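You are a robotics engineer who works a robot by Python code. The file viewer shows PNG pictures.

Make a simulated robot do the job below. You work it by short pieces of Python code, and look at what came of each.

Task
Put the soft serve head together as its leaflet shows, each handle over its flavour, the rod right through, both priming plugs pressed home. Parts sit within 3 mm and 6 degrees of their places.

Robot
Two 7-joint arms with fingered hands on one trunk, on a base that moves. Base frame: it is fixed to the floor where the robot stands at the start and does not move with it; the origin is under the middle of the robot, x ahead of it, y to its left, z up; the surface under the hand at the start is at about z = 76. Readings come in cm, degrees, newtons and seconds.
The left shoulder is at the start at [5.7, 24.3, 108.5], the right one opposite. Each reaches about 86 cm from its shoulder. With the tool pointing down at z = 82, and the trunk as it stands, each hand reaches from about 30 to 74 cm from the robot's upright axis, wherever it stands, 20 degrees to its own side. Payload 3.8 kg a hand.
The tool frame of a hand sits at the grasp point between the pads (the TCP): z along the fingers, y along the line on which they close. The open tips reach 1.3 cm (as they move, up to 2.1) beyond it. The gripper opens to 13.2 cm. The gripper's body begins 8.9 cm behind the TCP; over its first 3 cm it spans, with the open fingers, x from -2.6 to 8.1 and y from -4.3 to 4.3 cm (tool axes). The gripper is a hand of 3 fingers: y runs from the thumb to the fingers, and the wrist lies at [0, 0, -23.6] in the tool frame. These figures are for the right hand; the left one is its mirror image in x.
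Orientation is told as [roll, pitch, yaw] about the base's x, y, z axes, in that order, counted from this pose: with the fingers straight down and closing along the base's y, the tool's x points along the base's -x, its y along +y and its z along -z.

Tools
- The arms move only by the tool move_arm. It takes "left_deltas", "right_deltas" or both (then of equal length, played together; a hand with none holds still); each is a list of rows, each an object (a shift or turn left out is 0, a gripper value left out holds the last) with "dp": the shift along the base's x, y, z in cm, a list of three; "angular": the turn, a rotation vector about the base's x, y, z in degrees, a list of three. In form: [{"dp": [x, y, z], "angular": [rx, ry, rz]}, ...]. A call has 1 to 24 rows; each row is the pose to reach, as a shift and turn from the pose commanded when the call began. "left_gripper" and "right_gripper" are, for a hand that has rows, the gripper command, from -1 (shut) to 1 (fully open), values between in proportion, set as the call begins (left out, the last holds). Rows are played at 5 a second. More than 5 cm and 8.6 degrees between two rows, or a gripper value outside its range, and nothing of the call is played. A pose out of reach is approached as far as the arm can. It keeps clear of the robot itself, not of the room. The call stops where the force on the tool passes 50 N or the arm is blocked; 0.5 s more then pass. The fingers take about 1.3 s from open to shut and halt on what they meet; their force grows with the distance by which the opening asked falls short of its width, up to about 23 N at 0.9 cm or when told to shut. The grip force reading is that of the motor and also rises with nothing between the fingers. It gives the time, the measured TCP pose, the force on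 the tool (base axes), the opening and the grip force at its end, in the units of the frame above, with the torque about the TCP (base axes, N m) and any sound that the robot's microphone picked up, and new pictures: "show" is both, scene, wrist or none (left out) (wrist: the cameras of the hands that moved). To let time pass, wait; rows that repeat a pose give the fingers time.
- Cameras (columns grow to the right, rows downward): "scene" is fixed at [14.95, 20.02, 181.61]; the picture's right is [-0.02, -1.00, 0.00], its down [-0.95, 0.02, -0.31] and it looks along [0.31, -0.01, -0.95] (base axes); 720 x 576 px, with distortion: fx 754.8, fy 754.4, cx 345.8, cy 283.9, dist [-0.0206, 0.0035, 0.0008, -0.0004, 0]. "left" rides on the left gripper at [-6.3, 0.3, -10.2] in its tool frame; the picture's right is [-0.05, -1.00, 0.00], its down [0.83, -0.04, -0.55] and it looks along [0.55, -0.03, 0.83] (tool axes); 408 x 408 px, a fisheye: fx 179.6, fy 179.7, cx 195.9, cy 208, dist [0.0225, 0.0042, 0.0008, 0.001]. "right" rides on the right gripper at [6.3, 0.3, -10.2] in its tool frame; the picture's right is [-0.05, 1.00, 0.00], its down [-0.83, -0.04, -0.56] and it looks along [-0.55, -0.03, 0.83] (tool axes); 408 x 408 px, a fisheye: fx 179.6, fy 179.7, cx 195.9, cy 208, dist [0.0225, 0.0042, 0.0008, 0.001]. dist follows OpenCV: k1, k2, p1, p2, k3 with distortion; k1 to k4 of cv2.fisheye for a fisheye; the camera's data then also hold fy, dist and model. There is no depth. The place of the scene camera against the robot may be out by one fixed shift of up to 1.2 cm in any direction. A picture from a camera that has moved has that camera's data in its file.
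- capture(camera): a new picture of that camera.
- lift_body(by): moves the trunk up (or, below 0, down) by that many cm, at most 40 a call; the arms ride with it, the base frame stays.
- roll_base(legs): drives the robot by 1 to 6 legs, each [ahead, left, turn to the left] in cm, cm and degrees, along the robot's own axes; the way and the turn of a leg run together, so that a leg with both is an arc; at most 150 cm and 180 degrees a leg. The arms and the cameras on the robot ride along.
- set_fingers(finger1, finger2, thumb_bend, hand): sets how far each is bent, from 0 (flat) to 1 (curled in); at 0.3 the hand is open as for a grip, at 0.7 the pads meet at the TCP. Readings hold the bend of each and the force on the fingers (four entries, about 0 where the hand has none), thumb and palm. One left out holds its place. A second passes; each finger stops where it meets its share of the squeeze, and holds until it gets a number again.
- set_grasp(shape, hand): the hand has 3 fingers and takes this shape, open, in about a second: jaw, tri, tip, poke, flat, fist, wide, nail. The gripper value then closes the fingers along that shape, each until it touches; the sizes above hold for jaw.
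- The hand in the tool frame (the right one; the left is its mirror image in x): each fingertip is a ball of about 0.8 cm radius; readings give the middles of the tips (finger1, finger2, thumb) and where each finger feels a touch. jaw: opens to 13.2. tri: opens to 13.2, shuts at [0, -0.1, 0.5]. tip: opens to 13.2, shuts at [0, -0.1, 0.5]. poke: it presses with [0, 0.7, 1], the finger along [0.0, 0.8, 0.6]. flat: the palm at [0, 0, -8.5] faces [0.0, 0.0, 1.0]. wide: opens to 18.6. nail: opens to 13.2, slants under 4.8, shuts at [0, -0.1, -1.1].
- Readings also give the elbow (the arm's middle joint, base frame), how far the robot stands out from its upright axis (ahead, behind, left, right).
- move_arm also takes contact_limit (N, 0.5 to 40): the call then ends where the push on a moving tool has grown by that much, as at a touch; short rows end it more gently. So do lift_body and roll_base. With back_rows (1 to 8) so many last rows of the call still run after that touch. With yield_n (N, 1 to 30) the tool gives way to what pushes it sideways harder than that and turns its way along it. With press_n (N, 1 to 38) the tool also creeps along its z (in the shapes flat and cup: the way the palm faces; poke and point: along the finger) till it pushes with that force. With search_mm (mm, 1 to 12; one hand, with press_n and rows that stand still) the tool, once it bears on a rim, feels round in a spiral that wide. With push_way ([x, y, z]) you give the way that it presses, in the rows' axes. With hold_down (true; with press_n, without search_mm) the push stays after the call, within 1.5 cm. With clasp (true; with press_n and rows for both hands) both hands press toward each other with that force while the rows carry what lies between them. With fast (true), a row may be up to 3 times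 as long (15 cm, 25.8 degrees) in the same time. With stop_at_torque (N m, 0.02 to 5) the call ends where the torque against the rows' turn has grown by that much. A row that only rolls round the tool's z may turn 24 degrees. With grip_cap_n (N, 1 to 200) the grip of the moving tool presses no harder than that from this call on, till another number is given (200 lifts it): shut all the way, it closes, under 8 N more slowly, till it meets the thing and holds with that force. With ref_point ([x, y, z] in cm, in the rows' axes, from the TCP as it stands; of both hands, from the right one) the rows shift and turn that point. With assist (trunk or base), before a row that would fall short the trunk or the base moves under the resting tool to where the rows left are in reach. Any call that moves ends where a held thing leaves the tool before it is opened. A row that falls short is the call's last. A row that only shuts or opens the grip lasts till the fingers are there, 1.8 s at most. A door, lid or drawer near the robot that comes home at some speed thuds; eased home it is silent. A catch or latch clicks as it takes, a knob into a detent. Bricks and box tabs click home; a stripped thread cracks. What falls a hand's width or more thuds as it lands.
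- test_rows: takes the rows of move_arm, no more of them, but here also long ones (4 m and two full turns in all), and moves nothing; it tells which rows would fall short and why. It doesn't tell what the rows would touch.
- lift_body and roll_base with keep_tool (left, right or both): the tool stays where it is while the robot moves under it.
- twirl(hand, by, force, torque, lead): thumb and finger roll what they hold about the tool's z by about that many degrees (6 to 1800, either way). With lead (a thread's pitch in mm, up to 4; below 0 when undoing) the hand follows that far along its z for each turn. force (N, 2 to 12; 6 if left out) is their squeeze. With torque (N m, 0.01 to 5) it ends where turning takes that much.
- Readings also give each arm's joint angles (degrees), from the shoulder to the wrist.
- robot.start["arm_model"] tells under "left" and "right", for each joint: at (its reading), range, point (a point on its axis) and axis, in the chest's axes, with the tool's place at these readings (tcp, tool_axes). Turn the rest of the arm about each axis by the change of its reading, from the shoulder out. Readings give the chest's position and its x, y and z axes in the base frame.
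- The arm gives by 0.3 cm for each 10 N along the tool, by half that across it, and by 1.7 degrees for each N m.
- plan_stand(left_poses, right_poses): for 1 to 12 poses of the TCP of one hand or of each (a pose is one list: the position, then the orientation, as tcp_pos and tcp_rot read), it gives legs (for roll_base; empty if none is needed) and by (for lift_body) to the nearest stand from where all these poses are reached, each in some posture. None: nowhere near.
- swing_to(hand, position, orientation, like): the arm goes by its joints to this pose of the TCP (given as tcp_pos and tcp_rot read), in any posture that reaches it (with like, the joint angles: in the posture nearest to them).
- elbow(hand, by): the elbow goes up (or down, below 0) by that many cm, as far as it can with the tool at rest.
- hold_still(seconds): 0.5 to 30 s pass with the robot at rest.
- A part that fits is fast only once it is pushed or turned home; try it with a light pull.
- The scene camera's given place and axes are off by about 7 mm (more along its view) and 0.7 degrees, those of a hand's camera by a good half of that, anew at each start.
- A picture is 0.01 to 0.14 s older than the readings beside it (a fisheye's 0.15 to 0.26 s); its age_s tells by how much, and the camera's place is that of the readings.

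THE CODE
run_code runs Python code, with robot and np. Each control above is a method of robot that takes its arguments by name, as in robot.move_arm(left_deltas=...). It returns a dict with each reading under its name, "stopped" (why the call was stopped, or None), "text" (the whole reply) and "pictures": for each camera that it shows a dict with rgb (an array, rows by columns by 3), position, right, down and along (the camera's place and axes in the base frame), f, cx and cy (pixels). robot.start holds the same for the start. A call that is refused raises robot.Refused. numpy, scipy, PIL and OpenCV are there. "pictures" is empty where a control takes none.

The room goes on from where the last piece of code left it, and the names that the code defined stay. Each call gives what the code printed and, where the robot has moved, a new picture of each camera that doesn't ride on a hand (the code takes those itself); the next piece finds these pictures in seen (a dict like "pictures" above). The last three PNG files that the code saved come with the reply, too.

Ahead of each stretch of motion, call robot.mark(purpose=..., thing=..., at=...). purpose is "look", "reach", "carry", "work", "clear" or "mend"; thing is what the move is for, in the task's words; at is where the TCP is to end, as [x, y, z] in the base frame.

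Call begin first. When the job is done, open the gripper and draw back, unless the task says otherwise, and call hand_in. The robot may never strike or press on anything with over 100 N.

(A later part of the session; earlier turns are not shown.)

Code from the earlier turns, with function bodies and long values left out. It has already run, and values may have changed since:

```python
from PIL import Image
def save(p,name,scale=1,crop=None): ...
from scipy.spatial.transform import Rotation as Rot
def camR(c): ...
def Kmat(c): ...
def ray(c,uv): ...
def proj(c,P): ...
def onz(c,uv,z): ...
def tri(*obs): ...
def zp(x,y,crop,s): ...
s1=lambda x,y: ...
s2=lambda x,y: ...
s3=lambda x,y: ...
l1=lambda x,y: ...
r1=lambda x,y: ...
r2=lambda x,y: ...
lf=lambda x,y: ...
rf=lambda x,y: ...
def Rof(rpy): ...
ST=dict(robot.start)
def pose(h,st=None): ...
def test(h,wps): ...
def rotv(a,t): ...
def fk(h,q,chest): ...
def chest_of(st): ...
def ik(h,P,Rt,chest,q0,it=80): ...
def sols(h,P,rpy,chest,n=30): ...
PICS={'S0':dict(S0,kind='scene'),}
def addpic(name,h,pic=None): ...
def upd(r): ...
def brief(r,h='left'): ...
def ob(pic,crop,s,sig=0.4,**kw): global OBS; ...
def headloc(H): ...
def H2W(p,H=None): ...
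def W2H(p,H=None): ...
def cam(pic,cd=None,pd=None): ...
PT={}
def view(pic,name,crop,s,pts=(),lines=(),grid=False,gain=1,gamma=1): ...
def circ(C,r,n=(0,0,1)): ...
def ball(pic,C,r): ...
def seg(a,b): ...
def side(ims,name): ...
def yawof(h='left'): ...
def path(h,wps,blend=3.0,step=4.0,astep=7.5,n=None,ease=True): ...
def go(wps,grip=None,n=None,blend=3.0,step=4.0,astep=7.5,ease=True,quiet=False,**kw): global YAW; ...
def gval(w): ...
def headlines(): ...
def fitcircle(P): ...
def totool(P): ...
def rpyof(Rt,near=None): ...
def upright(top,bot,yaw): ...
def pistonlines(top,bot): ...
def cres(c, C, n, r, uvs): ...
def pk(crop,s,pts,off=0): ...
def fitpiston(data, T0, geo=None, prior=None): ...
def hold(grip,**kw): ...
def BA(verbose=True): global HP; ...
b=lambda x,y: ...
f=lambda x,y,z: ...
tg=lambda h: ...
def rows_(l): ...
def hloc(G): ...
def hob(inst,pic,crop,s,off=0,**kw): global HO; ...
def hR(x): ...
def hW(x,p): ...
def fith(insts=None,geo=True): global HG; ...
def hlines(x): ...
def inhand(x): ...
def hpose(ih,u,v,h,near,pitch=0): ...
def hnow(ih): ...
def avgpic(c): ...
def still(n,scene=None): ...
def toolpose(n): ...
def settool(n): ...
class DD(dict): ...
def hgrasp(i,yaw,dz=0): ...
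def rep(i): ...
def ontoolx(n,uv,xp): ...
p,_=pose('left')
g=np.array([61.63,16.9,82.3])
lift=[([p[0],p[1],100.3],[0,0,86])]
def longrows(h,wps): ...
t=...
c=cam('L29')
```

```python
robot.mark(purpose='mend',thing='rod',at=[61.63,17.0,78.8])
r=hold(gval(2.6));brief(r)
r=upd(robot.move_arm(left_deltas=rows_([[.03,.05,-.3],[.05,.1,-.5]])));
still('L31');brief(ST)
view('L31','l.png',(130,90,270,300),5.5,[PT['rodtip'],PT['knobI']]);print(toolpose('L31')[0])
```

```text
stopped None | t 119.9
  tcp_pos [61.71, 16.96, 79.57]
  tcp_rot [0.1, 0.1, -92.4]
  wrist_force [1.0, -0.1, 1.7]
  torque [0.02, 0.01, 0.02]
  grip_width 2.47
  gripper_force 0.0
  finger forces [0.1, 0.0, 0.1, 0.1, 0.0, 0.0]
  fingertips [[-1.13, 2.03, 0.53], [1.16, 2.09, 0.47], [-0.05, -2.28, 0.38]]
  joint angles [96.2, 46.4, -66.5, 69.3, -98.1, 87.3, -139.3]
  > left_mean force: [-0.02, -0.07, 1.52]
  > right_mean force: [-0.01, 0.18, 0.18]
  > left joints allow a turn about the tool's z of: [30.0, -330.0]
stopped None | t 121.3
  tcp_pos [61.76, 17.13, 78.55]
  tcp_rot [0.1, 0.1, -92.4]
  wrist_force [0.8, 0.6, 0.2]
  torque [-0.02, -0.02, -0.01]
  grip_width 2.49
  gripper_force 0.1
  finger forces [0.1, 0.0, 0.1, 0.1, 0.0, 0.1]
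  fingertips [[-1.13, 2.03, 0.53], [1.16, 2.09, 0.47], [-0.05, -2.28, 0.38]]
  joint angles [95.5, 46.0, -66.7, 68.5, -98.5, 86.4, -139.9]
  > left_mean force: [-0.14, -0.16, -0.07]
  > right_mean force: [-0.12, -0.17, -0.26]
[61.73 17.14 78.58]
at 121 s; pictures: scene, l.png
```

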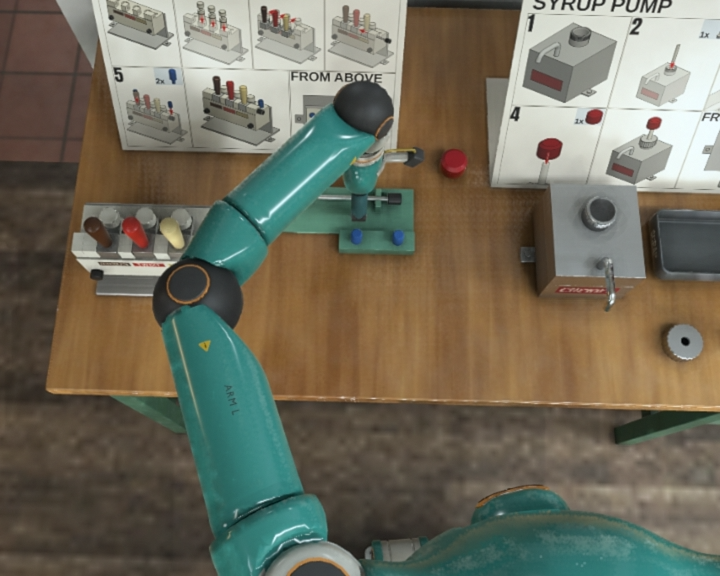

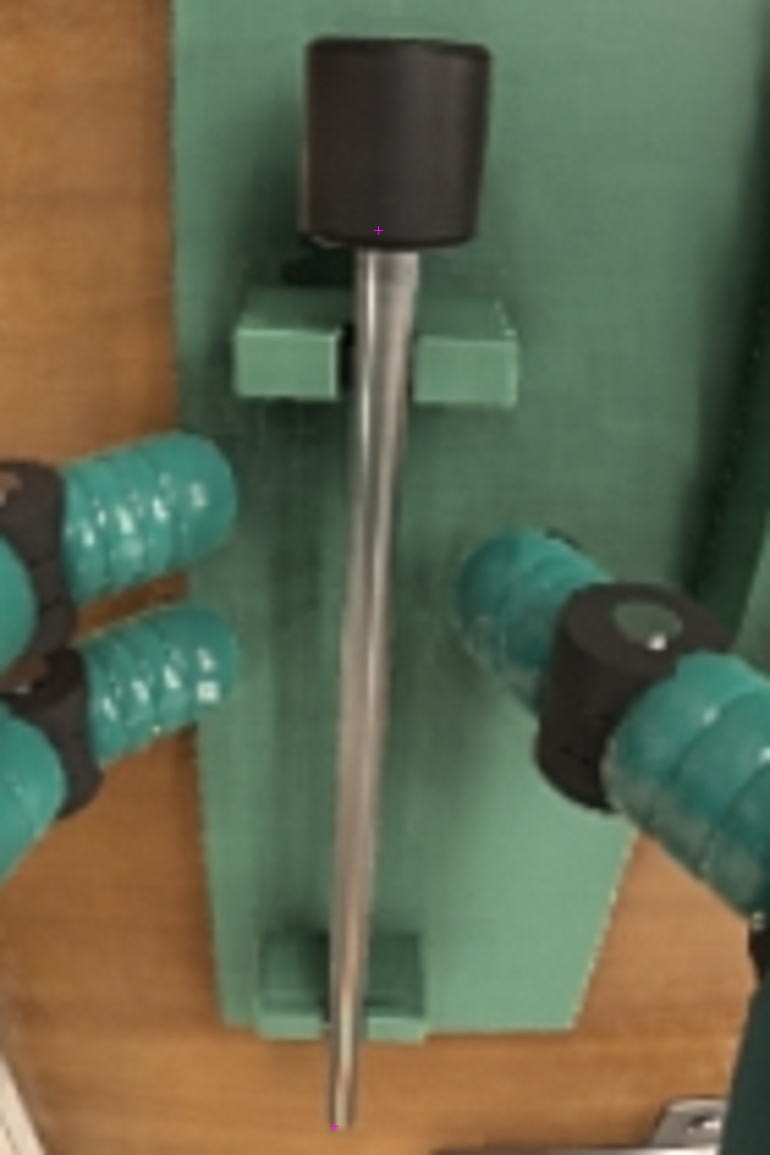

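```python
robot.mark(purpose='reach',thing='rod',at=[61.75,17.1,78.55])
r=hold(-1,grip_cap_n=16)
still('L32','S27');brief(ST)
view('L32','l.png',(130,90,270,300),5.5,[PT['rodtip'],PT['knobI']]);print(toolpose('L32')[0])
```

```text
stopped None | t 123.4
  tcp_pos [61.77, 17.14, 78.54]
  tcp_rot [0.1, 0.1, -92.4]
  wrist_force [0.2, 0.9, 0.5]
  torque [-0.01, -0.02, -0.01]
  grip_width 0.0
  gripper_force 6.6
  finger forces [0.0, 0.1, 0.0, 0.1, 0.0, 0.0]
  fingertips [[-1.12, 0.39, 0.43], [1.29, 0.26, 0.38], [0.04, -0.47, 0.17]]
  joint angles [95.5, 46.0, -66.8, 68.5, -98.5, 86.4, -139.9]
  > left_mean force: [0.17, 0.18, -0.45]
  > right_mean force: [-0.19, 0.04, 0.34]
[61.74 17.15 78.57]
at 123 s; pictures: scene, l.png
```

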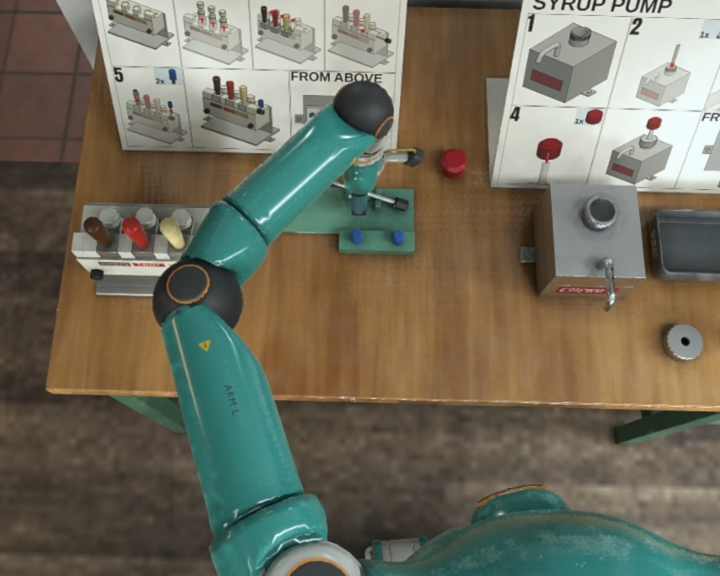

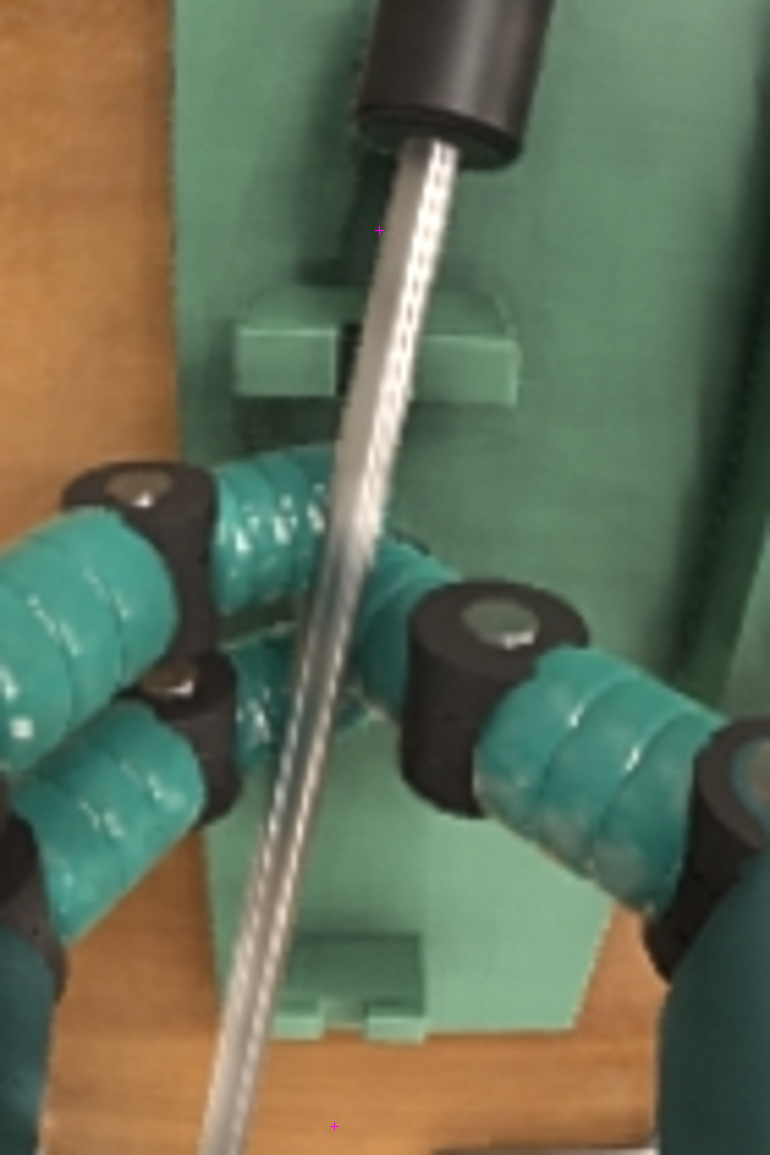

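```python
r=upd(robot.hold_still(seconds=1.0));brief(r)
avgpic(addpic('L33','left'));addpic('S28','scene')
save(PICS['L33'],'l.png',2.5);view('S28','s.png',(255,140,435,270),6)
```

```text
stopped None | t 124.4
  tcp_pos [61.77, 17.14, 78.54]
  tcp_rot [0.1, 0.1, -92.4]
  wrist_force [0.4, 0.8, 0.1]
  torque [0.02, -0.01, 0.03]
  grip_width 0.0
  gripper_force 7.6
  finger forces [0.0, 0.1, 0.0, 0.1, 0.0, 0.1]
  fingertips [[-1.12, 0.39, 0.43], [1.17, 0.3, 0.52], [0.04, -0.47, 0.17]]
  joint angles [95.4, 46.0, -66.8, 68.5, -98.5, 86.4, -139.9]
  > left_mean force: [-0.08, 0.42, -0.1]
  > right_mean force: [0.12, -0.05, -0.13]
at 124 s; pictures: scene, l.png, s.png
```

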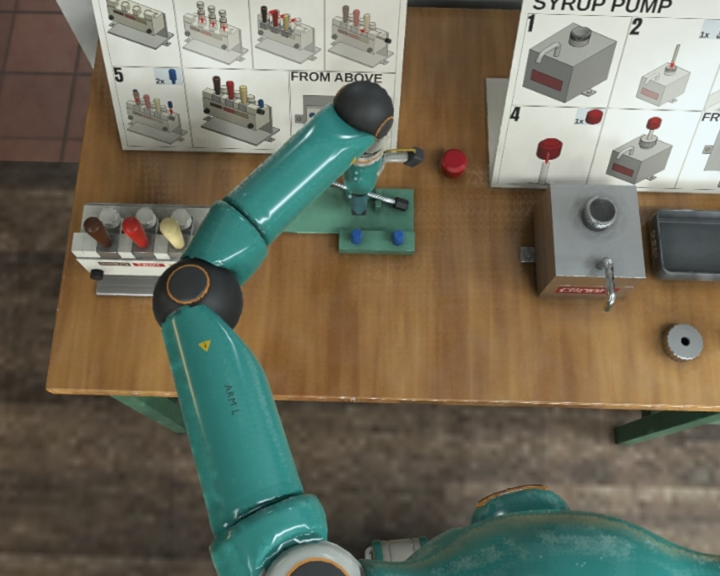

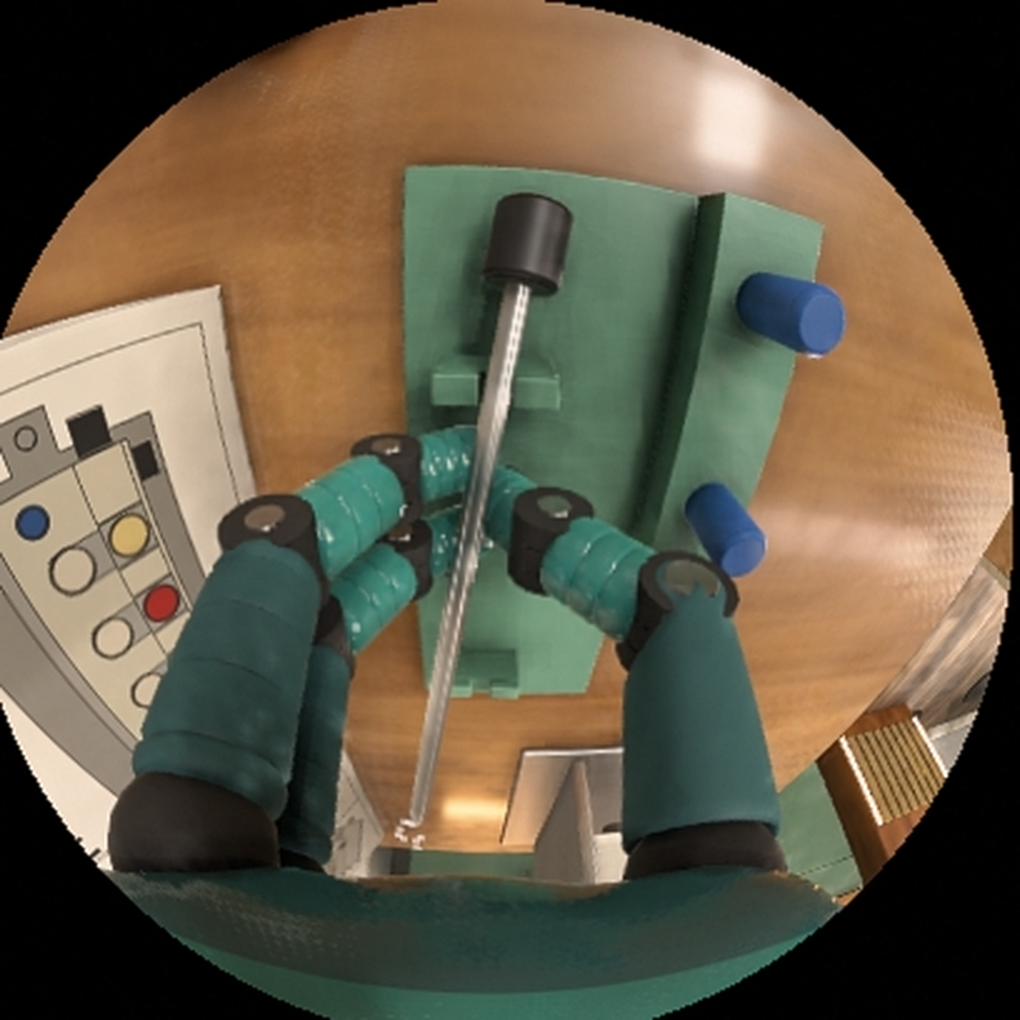

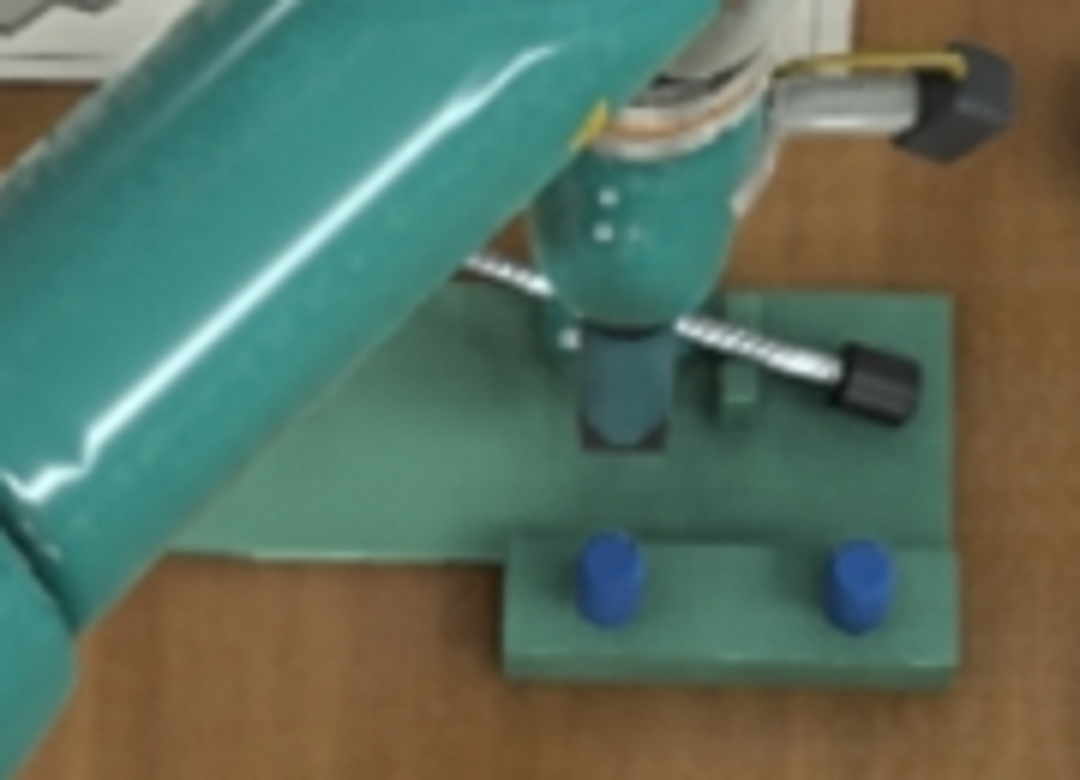

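```python
cL,cS=cam('L33'),cam('S28');a=lambda x,y:zp(x,y,(0,0),2.5);b=lambda x,y:zp(x,y,(255,140),6)
def plane(c,u1,u2): n=np.cross(ray(c,u1),ray(c,u2));return n/np.linalg.norm(n)
def hitplane(c,uv,n,p0): d=ray(c,uv);return c['position']+d*((p0-c['position'])@n)/(d@n)
nS=plane(cS,b(470,262),b(838,372))
pts=[hitplane(cL,a(*uv),nS,cS['position']) for uv in[(517,287),(497,400),(478,500),(458,590),(440,690),(418,815)]]
print(np.array(pts));print('knob',tri((cL,a(528,245)),(cS,b(880,385))),tri((cL,a(519,280)),(cS,b(843,373))))
d=pts[-2]-pts[0];d/=np.linalg.norm(d);print(d,np.degrees(np.arcsin(d[2])),np.degrees(np.arctan2(d[0],d[1])))
print('support near',[onz(cL,a(*uv),78.6) for uv in[(432,372),(478,373),(515,375),(560,378),(558,408)]],'far',[onz(cL,a(*uv),78.6) for uv in[(472,690),(490,690),(518,690)]])
view('L33','l.png',(150,60,260,350),4)
```

```text
[[61.   11.93 78.17]
 [61.43 14.39 79.03]
 [61.85 16.6  79.73]
 [62.37 18.93 80.31]
 [62.97 22.03 81.27]
 [64.14 27.98 83.09]]
knob (array([60.75, 10.89, 77.92]), [array([ 0.3, -1.1]), array([-0.5, -0.1])]) (array([60.95, 11.76, 78.19]), [array([ 0.2, -0.1]), array([-0.1, -0.1])])
[0.18 0.94 0.29] 16.770640742632573 11.03718371290503
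support near [array([62.92, 13.85, 78.6 ]), array([61.87, 13.88, 78.6 ]), array([61.02, 13.92, 78.6 ]), array([59.97, 13.96, 78.6 ]), array([59.97, 14.71, 78.6 ])] far [array([62.22, 25.9 , 78.6 ]), array([61.52, 25.89, 78.6 ]), array([60.43, 25.89, 78.6 ])]
at 124 s; pictures: l.png
```

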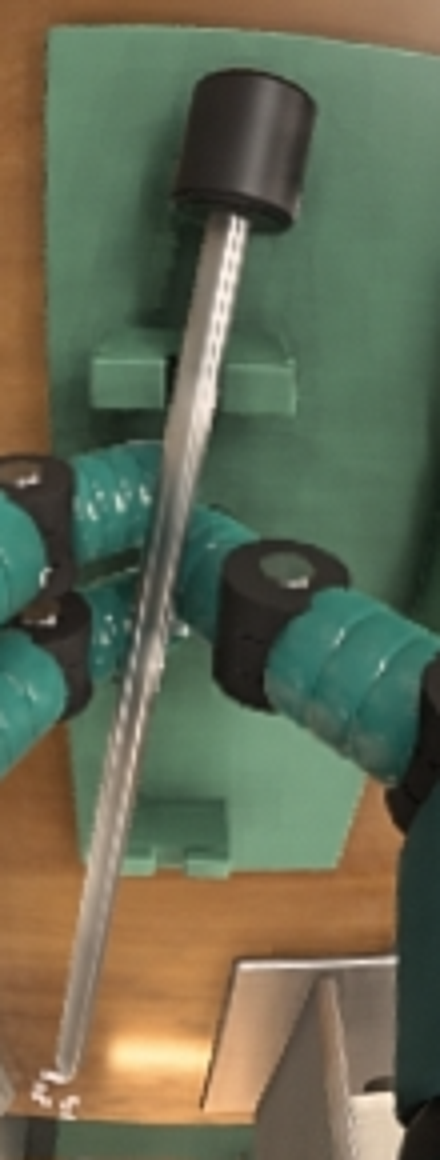

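```python
robot.mark(purpose='mend',thing='rod',at=[61.6,17.1,78.2])
r=upd(robot.move_arm(left_deltas=rows_([[-.06,0,-.15],[-.12,0,-.35]])))
r=hold(gval(.3));
still('L34','S29');brief(ST)
save(PICS['L34'],'l.png',2.5);view('S29','s.png',(255,140,435,270),6)
```

```text
stopped None | t 126.4
  tcp_pos [61.72, 17.18, 78.28]
  tcp_rot [0.1, 0.1, -92.4]
  wrist_force [0.3, 0.4, -0.1]
  torque [0.01, 0.03, 0.0]
  grip_width 0.27
  gripper_force 0.0
  finger forces [0.0, 0.2, 0.1, 0.1, 0.0, 0.0]
  fingertips [[-1.15, 0.97, 0.43], [1.25, 0.91, 0.5], [-0.01, -1.15, 0.38]]
  joint angles [95.1, 46.0, -66.8, 68.7, -98.7, 86.0, -139.7]
  > left_mean force: [0.07, 0.13, -0.29]
  > right_mean force: [0.17, 0.07, -0.02]
at 126 s; pictures: scene, l.png, s.png
```

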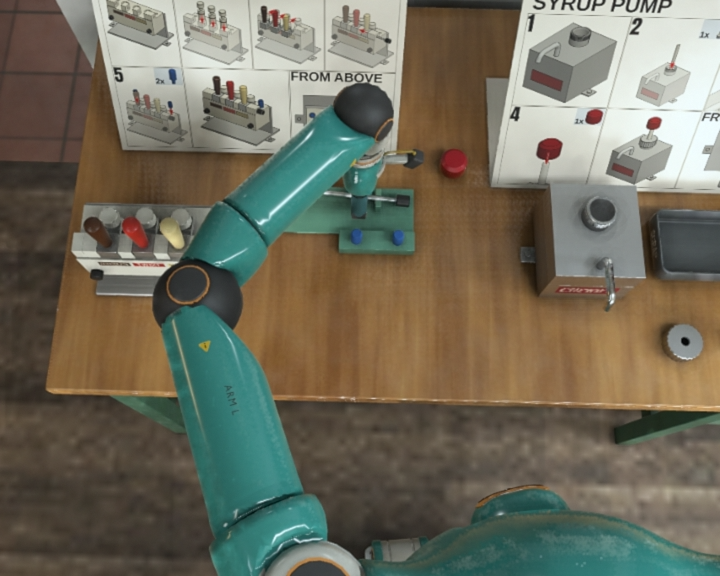

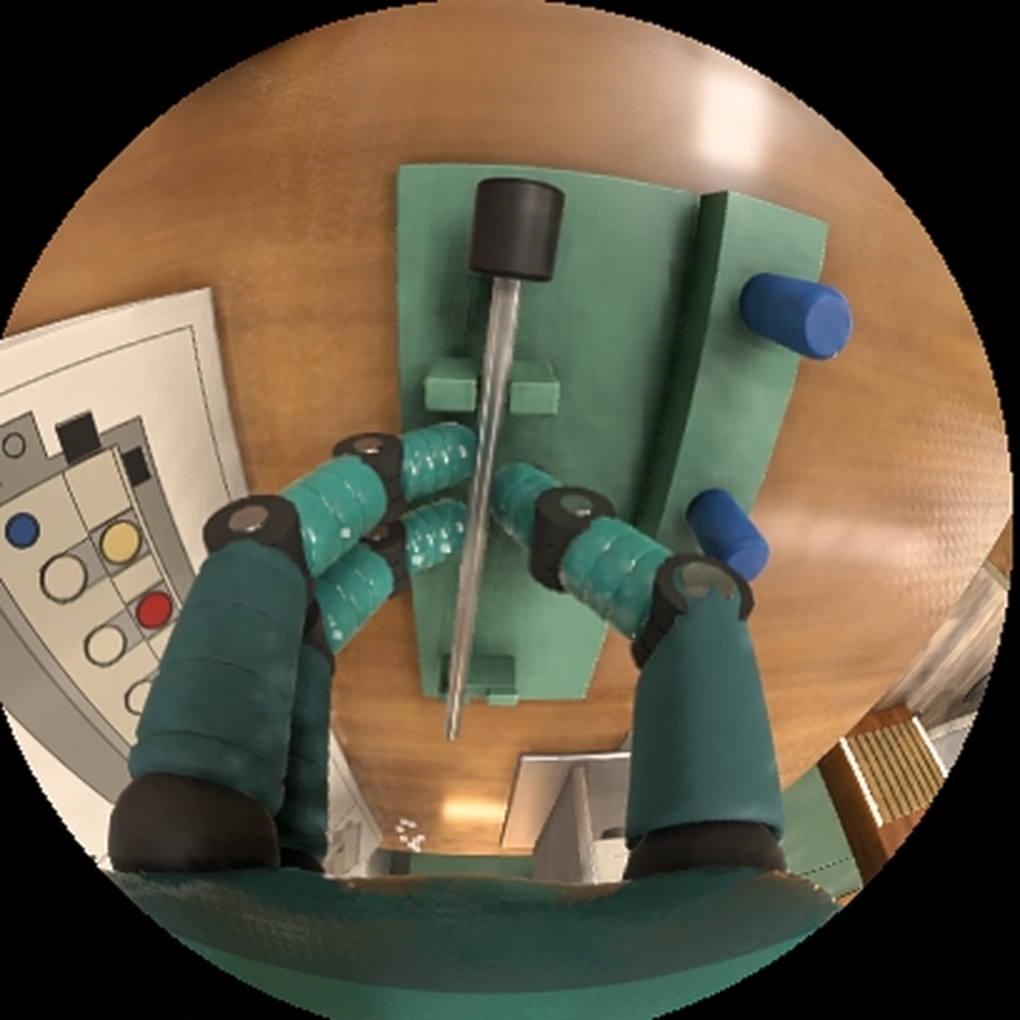

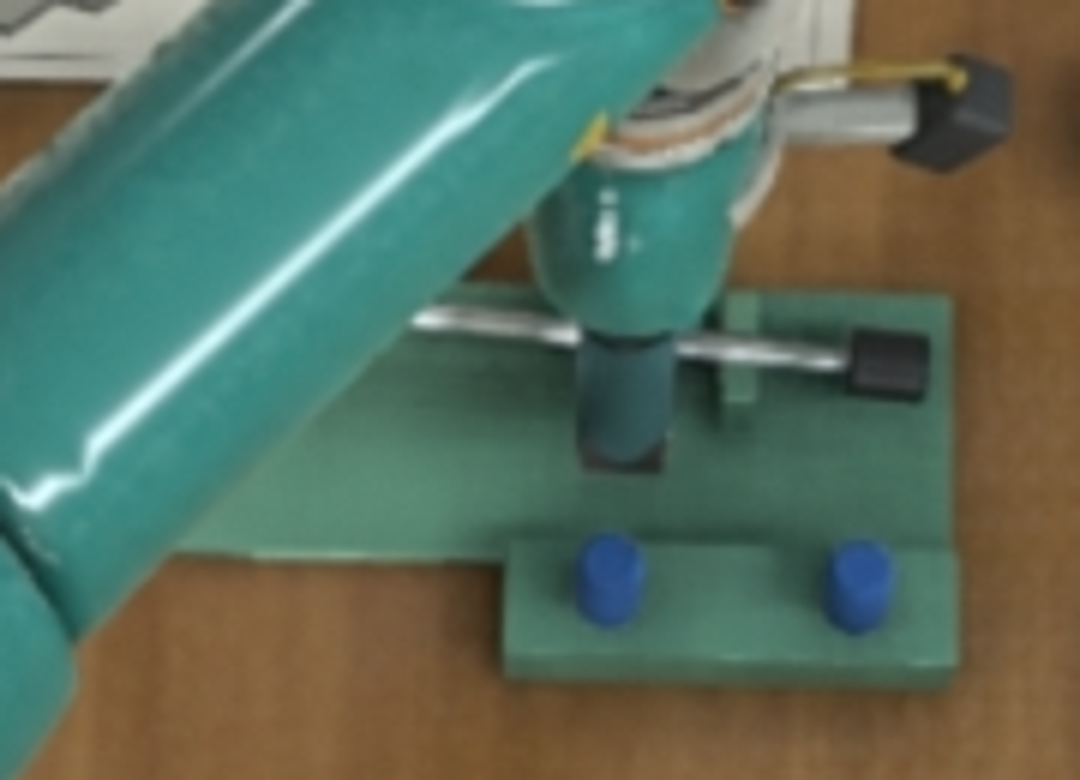

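```python
r=upd(robot.move_arm(left_deltas=[{'dp':[-.08,0,0],'angular':[0,0,1.5]},{'dp':[-.17,0,0],'angular':[0,0,3.0]}]))
still('L35','S30');brief(ST)
view('L35','l.png',(150,60,260,320),4.5);view('S30','s.png',(255,140,435,270),6)
```

```text
stopped None | t 127.7
  tcp_pos [61.62, 17.19, 78.19]
  tcp_rot [0.1, 0.1, -89.3]
  wrist_force [-1.2, 0.5, 0.3]
  torque [0.02, 0.04, -0.01]
  grip_width 0.27
  gripper_force 0.0
  finger forces [0.1, 0.1, 0.0, 0.1, 0.0, 0.0]
  fingertips [[-1.15, 0.97, 0.43], [1.25, 0.91, 0.5], [-0.01, -1.15, 0.38]]
  joint angles [94.9, 46.3, -66.7, 69.4, -98.8, 86.1, -136.2]
  > left_mean force: [0.21, -0.28, 0.15]
  > right_mean force: [-0.12, 0.17, -0.15]
at 128 s; pictures: scene, l.png, s.png
```

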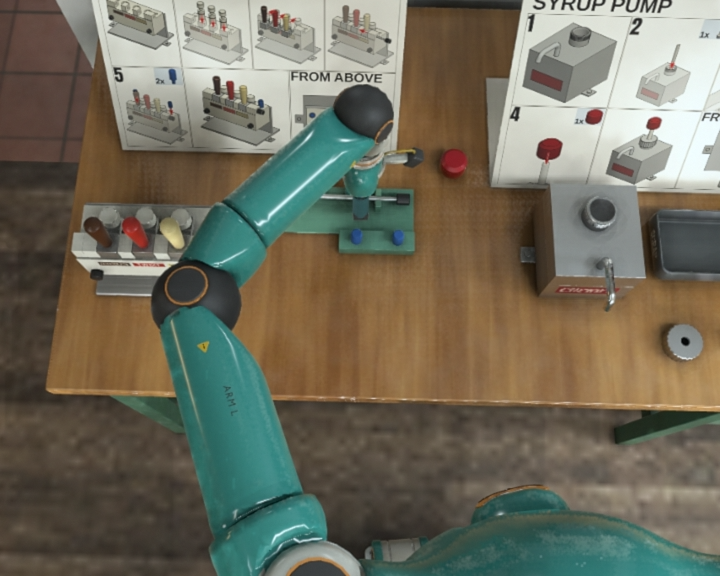

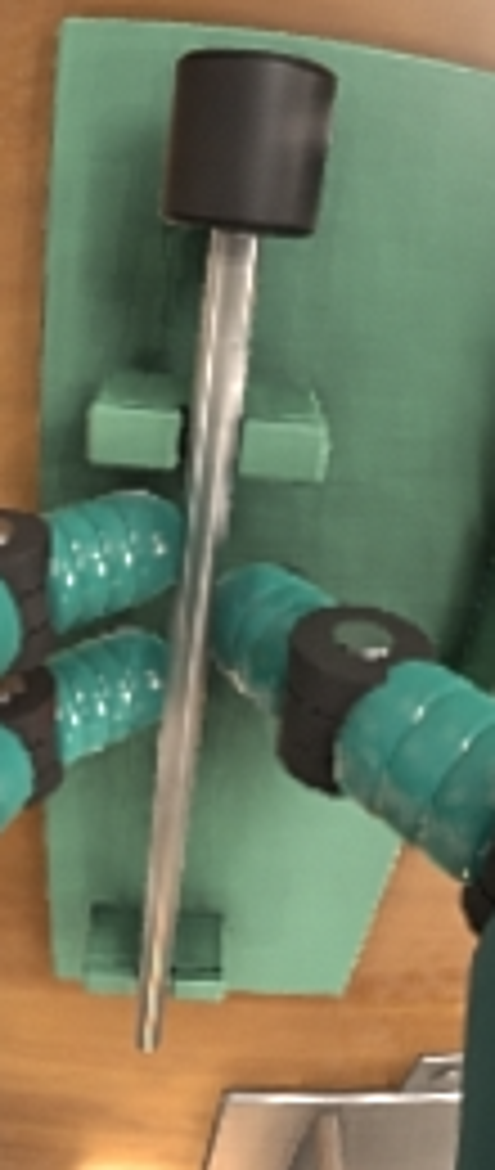

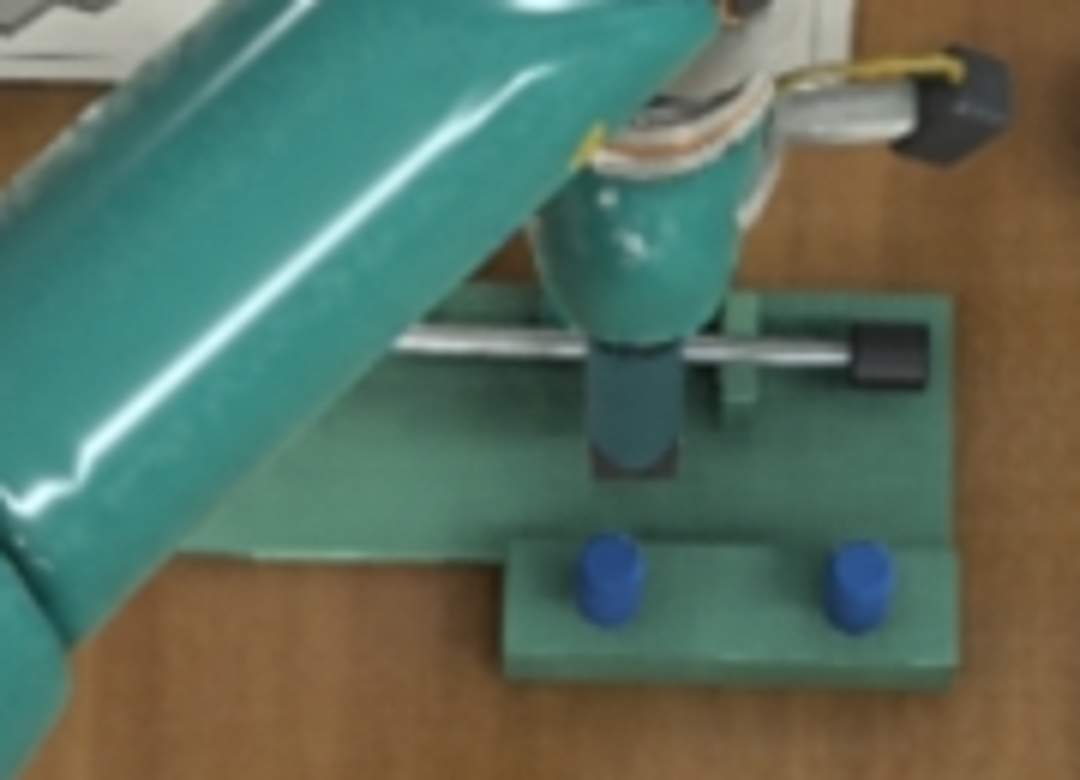

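```python
def tipview(n,tips,dz,crop,s):
    p,Rt=toolpose(n);T=[p+Rt@(np.array(t)-[0,0,dz]) for t in tips];return view(n,None,crop,s,T,[ball(n,t,.75) for t in T])
t31=[[-1.2,2.05,.5],[1.2,2.05,.5],[0,-2.25,.38]];t1=[[-1.2,7.4,.5],[1.2,7.4,.5],[0,-7.5,.4]]
a=[tipview('L31',t31,dz,(140,160,250,235),9) for dz in(0,.25)]
o=Image.new('RGB',(a[0].width,2*a[0].height));o.paste(a[0],(0,0));o.paste(a[1],(0,a[0].height));o.save('l.png')
side([tipview('L1',t1,dz,c_,7) for dz in(0,.25) for c_ in[(70,160,115,230),(275,180,315,230)]],'l2.png')
```

```text
at 128 s; pictures: l.png, l2.png
```

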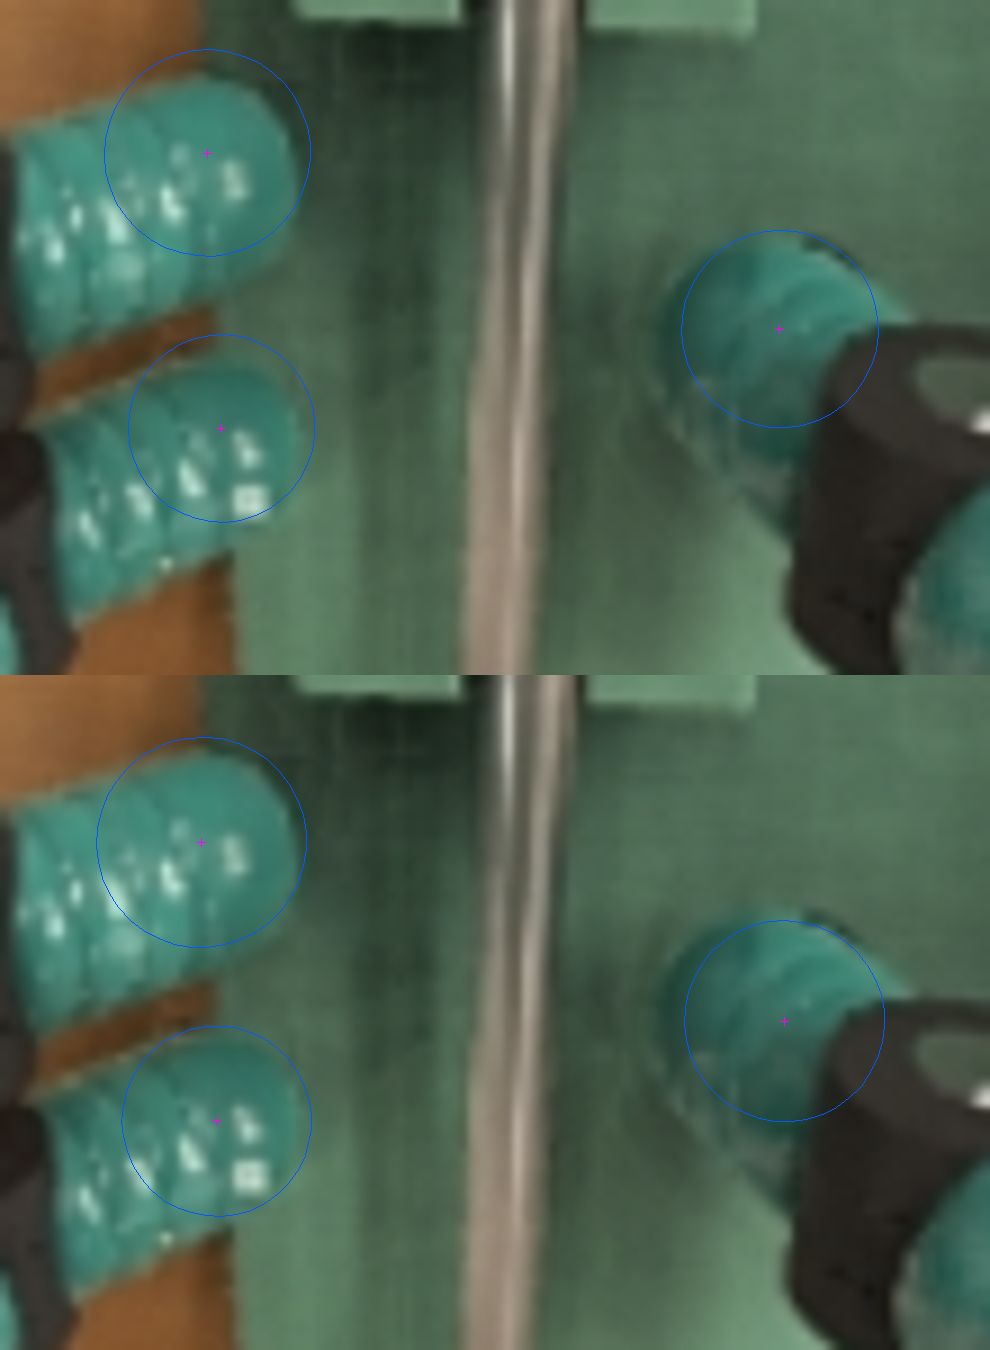

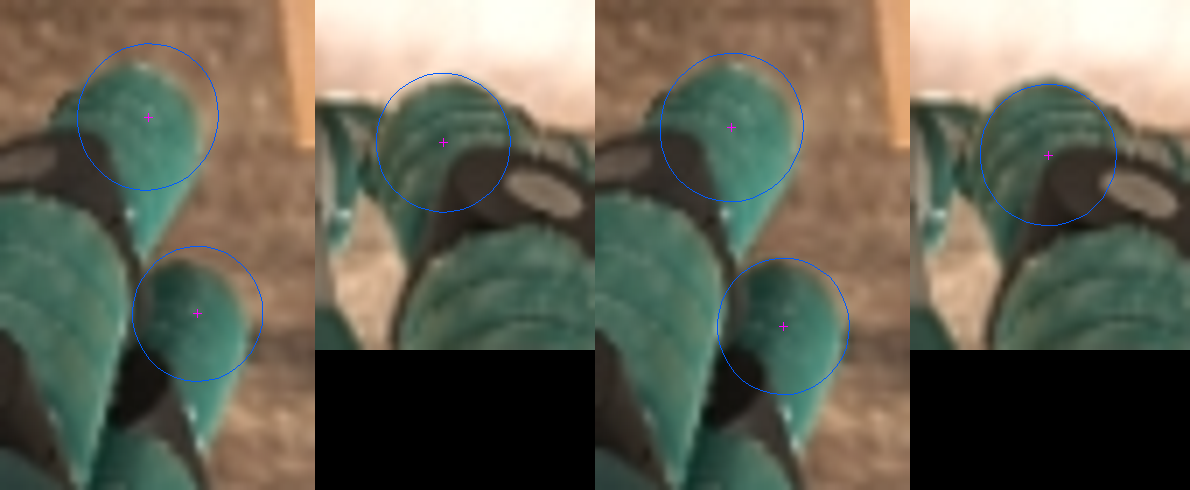

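```python
ob('L35',(150,60),4.5,trayBR=(62,18),trayBL=(55,975),trayFL=(342,995),kn2=(251,143))
ob('S30',(255,140),6,kn2=(889,356))
BA(False);print(PT['kn2']);settool('L35')
k=PT['kn2'];DZ=-.22
robot.mark(purpose='reach',thing='rod (by its knob)',at=[float(k[0]),float(k[1]),78.85])
hold(gval(4.3))
r=go([([k[0],k[1],78.85],-92.1)],step=3)
still('L36','S31')
p,Rt=toolpose('L36');print(p,(PT['kn2']-p)@Rt)
view('L36','l.png',(130,140,270,280),7,[p+Rt@[0,0,.2]],[circ(p+Rt@[x,0,.2],.86,Rt[:,0]) for x in(-.95,.95)])
```

```text
{'x': 53.67, 'y': 45.24, 'z': 87.82, 'yaw': -2.12, 's': 4.6, 'up': 0.69, 'vp': 7.71, 'ub': 2.69, 'hw': 9.17, 'uf': -4.68, 'ul': -2.15, 'hl': 2.19, 'g': 1.43, 'ur': -3.42, 'hr': 1.11} sd [0.03 0.02 0.13 0.08]
[ 0.26  0.17  0.18 -0.33 -0.21  0.11] [0.03 0.08 0.11 0.07 0.06 0.07] [-0.03 -0.03  0.69 -0.27  0.06 -0.52]
[61.19 10.66 78.64]
tool by picture [61.45 17.19 78.24] [  0.06   0.09 -89.28] read [61.62, 17.19, 78.19] [0.1, 0.1, -89.3]
stopped None | t 130.1
  tcp_pos [61.02, 10.7, 78.88]
  tcp_rot [-0.1, 0.0, -91.9]
  wrist_force [0.0, -0.8, -0.4]
  torque [0.02, 0.0, 0.03]
  grip_width 4.21
  gripper_force 0.0
  finger forces [0.0, 0.0, 0.0, 0.0, 0.0, 0.0]
  fingertips [[-1.2, 2.91, 0.42], [1.17, 3.04, 0.5], [-0.02, -3.05, 0.38]]
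  joint angles [98.2, 38.7, -67.8, 66.7, -99.4, 87.3, -133.6]
  > left joints allow a turn about the tool's z of: [30.0, -310.0]
[61.02 10.69 78.92] [-0.02  0.18  0.28]
at 131 s; pictures: scene, l.png
```

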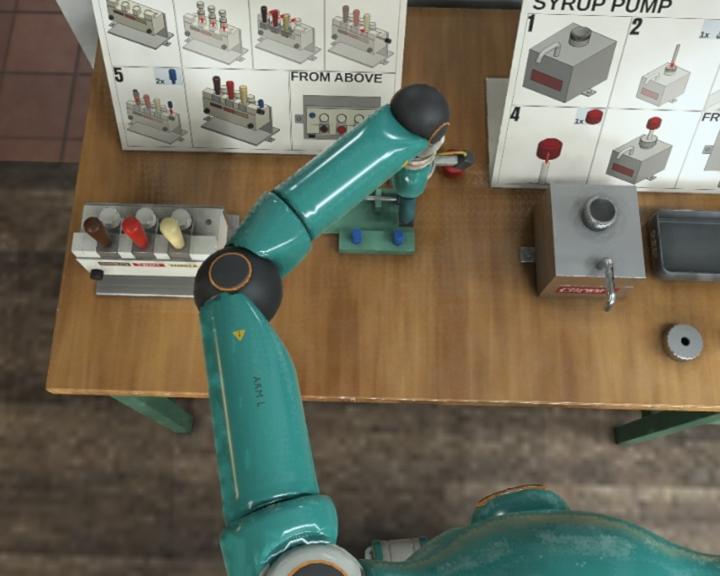

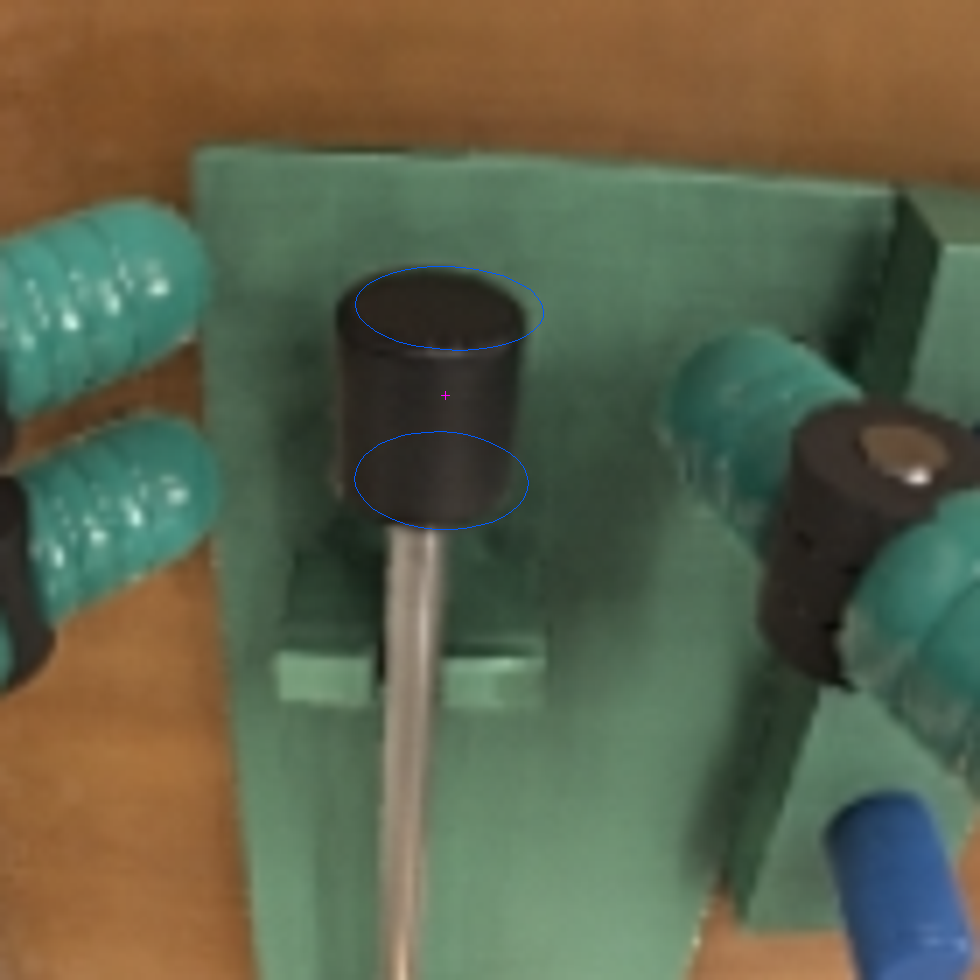

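```python
r=hold(-1,grip_cap_n=7);brief(r)
still('L37','S32');brief(ST)
view('L37','l.png',(130,140,270,320),6.5)
```

```text
stopped None | t 132.3
  tcp_pos [61.05, 10.73, 78.88]
  tcp_rot [0.0, 0.0, -91.9]
  wrist_force [-0.5, -0.3, -0.4]
  torque [-0.01, 0.02, -0.01]
  grip_width 1.31
  gripper_force 5.3
  finger forces [2.3, 2.4, 0.0, 0.0, 4.5, 0.0]
  fingertips [[-1.2, 1.58, 0.46], [1.17, 1.56, 0.5], [-0.01, -1.52, 0.44]]
  joint angles [98.2, 38.8, -67.8, 66.8, -99.4, 87.2, -133.6]
  > left_mean force: [0.21, 0.05, -0.01]
  > left_touch: [[-0.89, 1.01, 0.52], [0.94, 1.02, 0.5], [0.03, -0.81, 0.46]]
  > right_mean force: [0.12, 0.18, -0.12]
  > left joints allow a turn about the tool's z of: [30.0, -310.0]
stopped None | t 132.8
  tcp_pos [61.04, 10.73, 78.87]
  tcp_rot [0.0, 0.0, -91.9]
  wrist_force [1.5, 0.3, -0.2]
  torque [0.01, 0.01, -0.01]
  grip_width 1.31
  gripper_force 5.9
  finger forces [2.4, 2.6, 0.0, 0.0, 4.5, 0.1]
  fingertips [[-1.2, 1.58, 0.46], [1.18, 1.52, 0.51], [-0.01, -1.52, 0.44]]
  joint angles [98.1, 38.8, -67.8, 66.8, -99.4, 87.2, -133.6]
  > left_mean force: [-0.09, 0.28, -0.22]
  > left_touch: [[-0.87, 1.08, 0.51], [0.82, 0.93, 0.53], [0.05, -0.7, 0.43]]
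  > right_mean force: [-0.33, -0.02, -0.29]
at 133 s; pictures: scene, l.png
```

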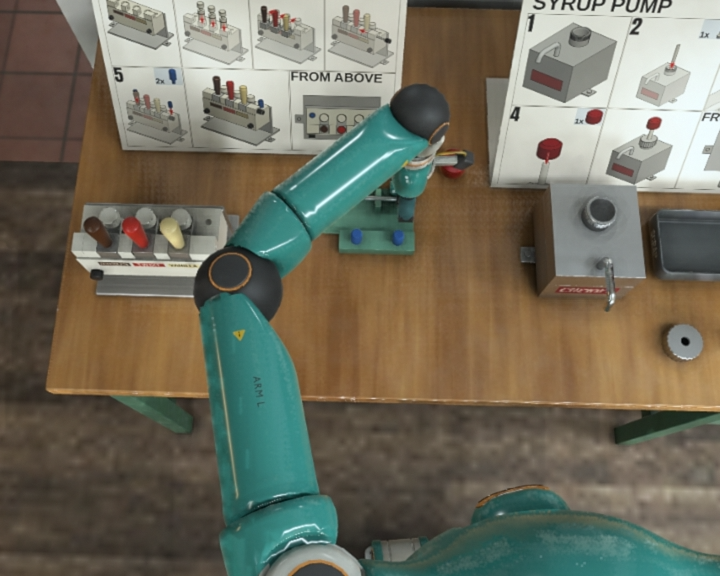

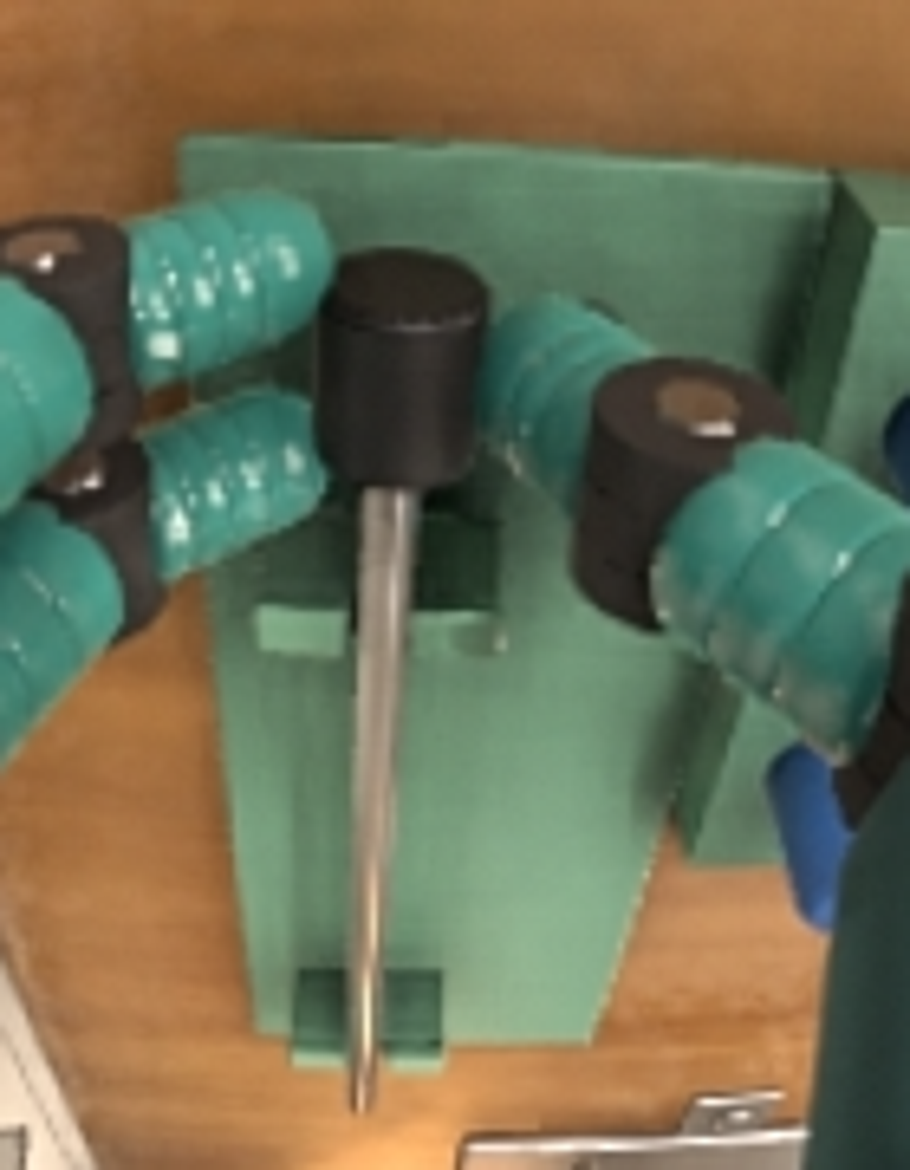

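```python
robot.mark(purpose='carry',thing='rod into the lugs',at=[49.0,17.5,89.2])
r=hold(-1,grip_cap_n=13);print(r['left_finger forces'],r['left_fingertips'],r.get('left_touch'))
assert min(r['left_finger forces'][0],r['left_finger forces'][1])>2
r=upd(robot.move_arm(left_deltas=rows_([[0,0,.5],[0,0,1.5],[0,0,2.6],[0,0,3.2]])))
still('L38','S33');brief(ST)
view('L38','l.png',(130,140,270,320),6.5);view('S33','s.png',(255,140,435,270),6)
```

```text
[5.3, 4.8, 0.1, 0.0, 10.1, 0.1] [[-1.24, 1.43, 0.52], [1.18, 1.52, 0.51], [-0.04, -1.46, 0.4]] [[-0.91, 0.96, 0.45], [0.86, 1.09, 0.53], [0.02, -0.81, 0.34]]
stopped None | t 135.1
  tcp_pos [61.07, 10.66, 82.07]
  tcp_rot [0.0, 0.0, -91.9]
  wrist_force [-0.1, 0.4, -0.5]
  torque [-0.02, -0.01, -0.01]
  grip_width 1.42
  gripper_force 13.0
  finger forces [6.8, 5.8, 0.1, 0.0, 12.2, 0.0]
  fingertips [[-1.24, 1.43, 0.52], [1.18, 1.52, 0.51], [-0.04, -1.46, 0.4]]
  joint angles [100.6, 40.1, -66.7, 68.1, -97.7, 90.2, -133.0]
  > left_mean force: [0.1, -0.19, -0.53]
  > left_touch: [[-0.86, 0.99, 0.53], [0.9, 1.0, 0.56], [0.05, -0.74, 0.42]]
  > right_mean force: [-0.06, -0.01, 0.2]
at 135 s; pictures: scene, l.png, s.png
```

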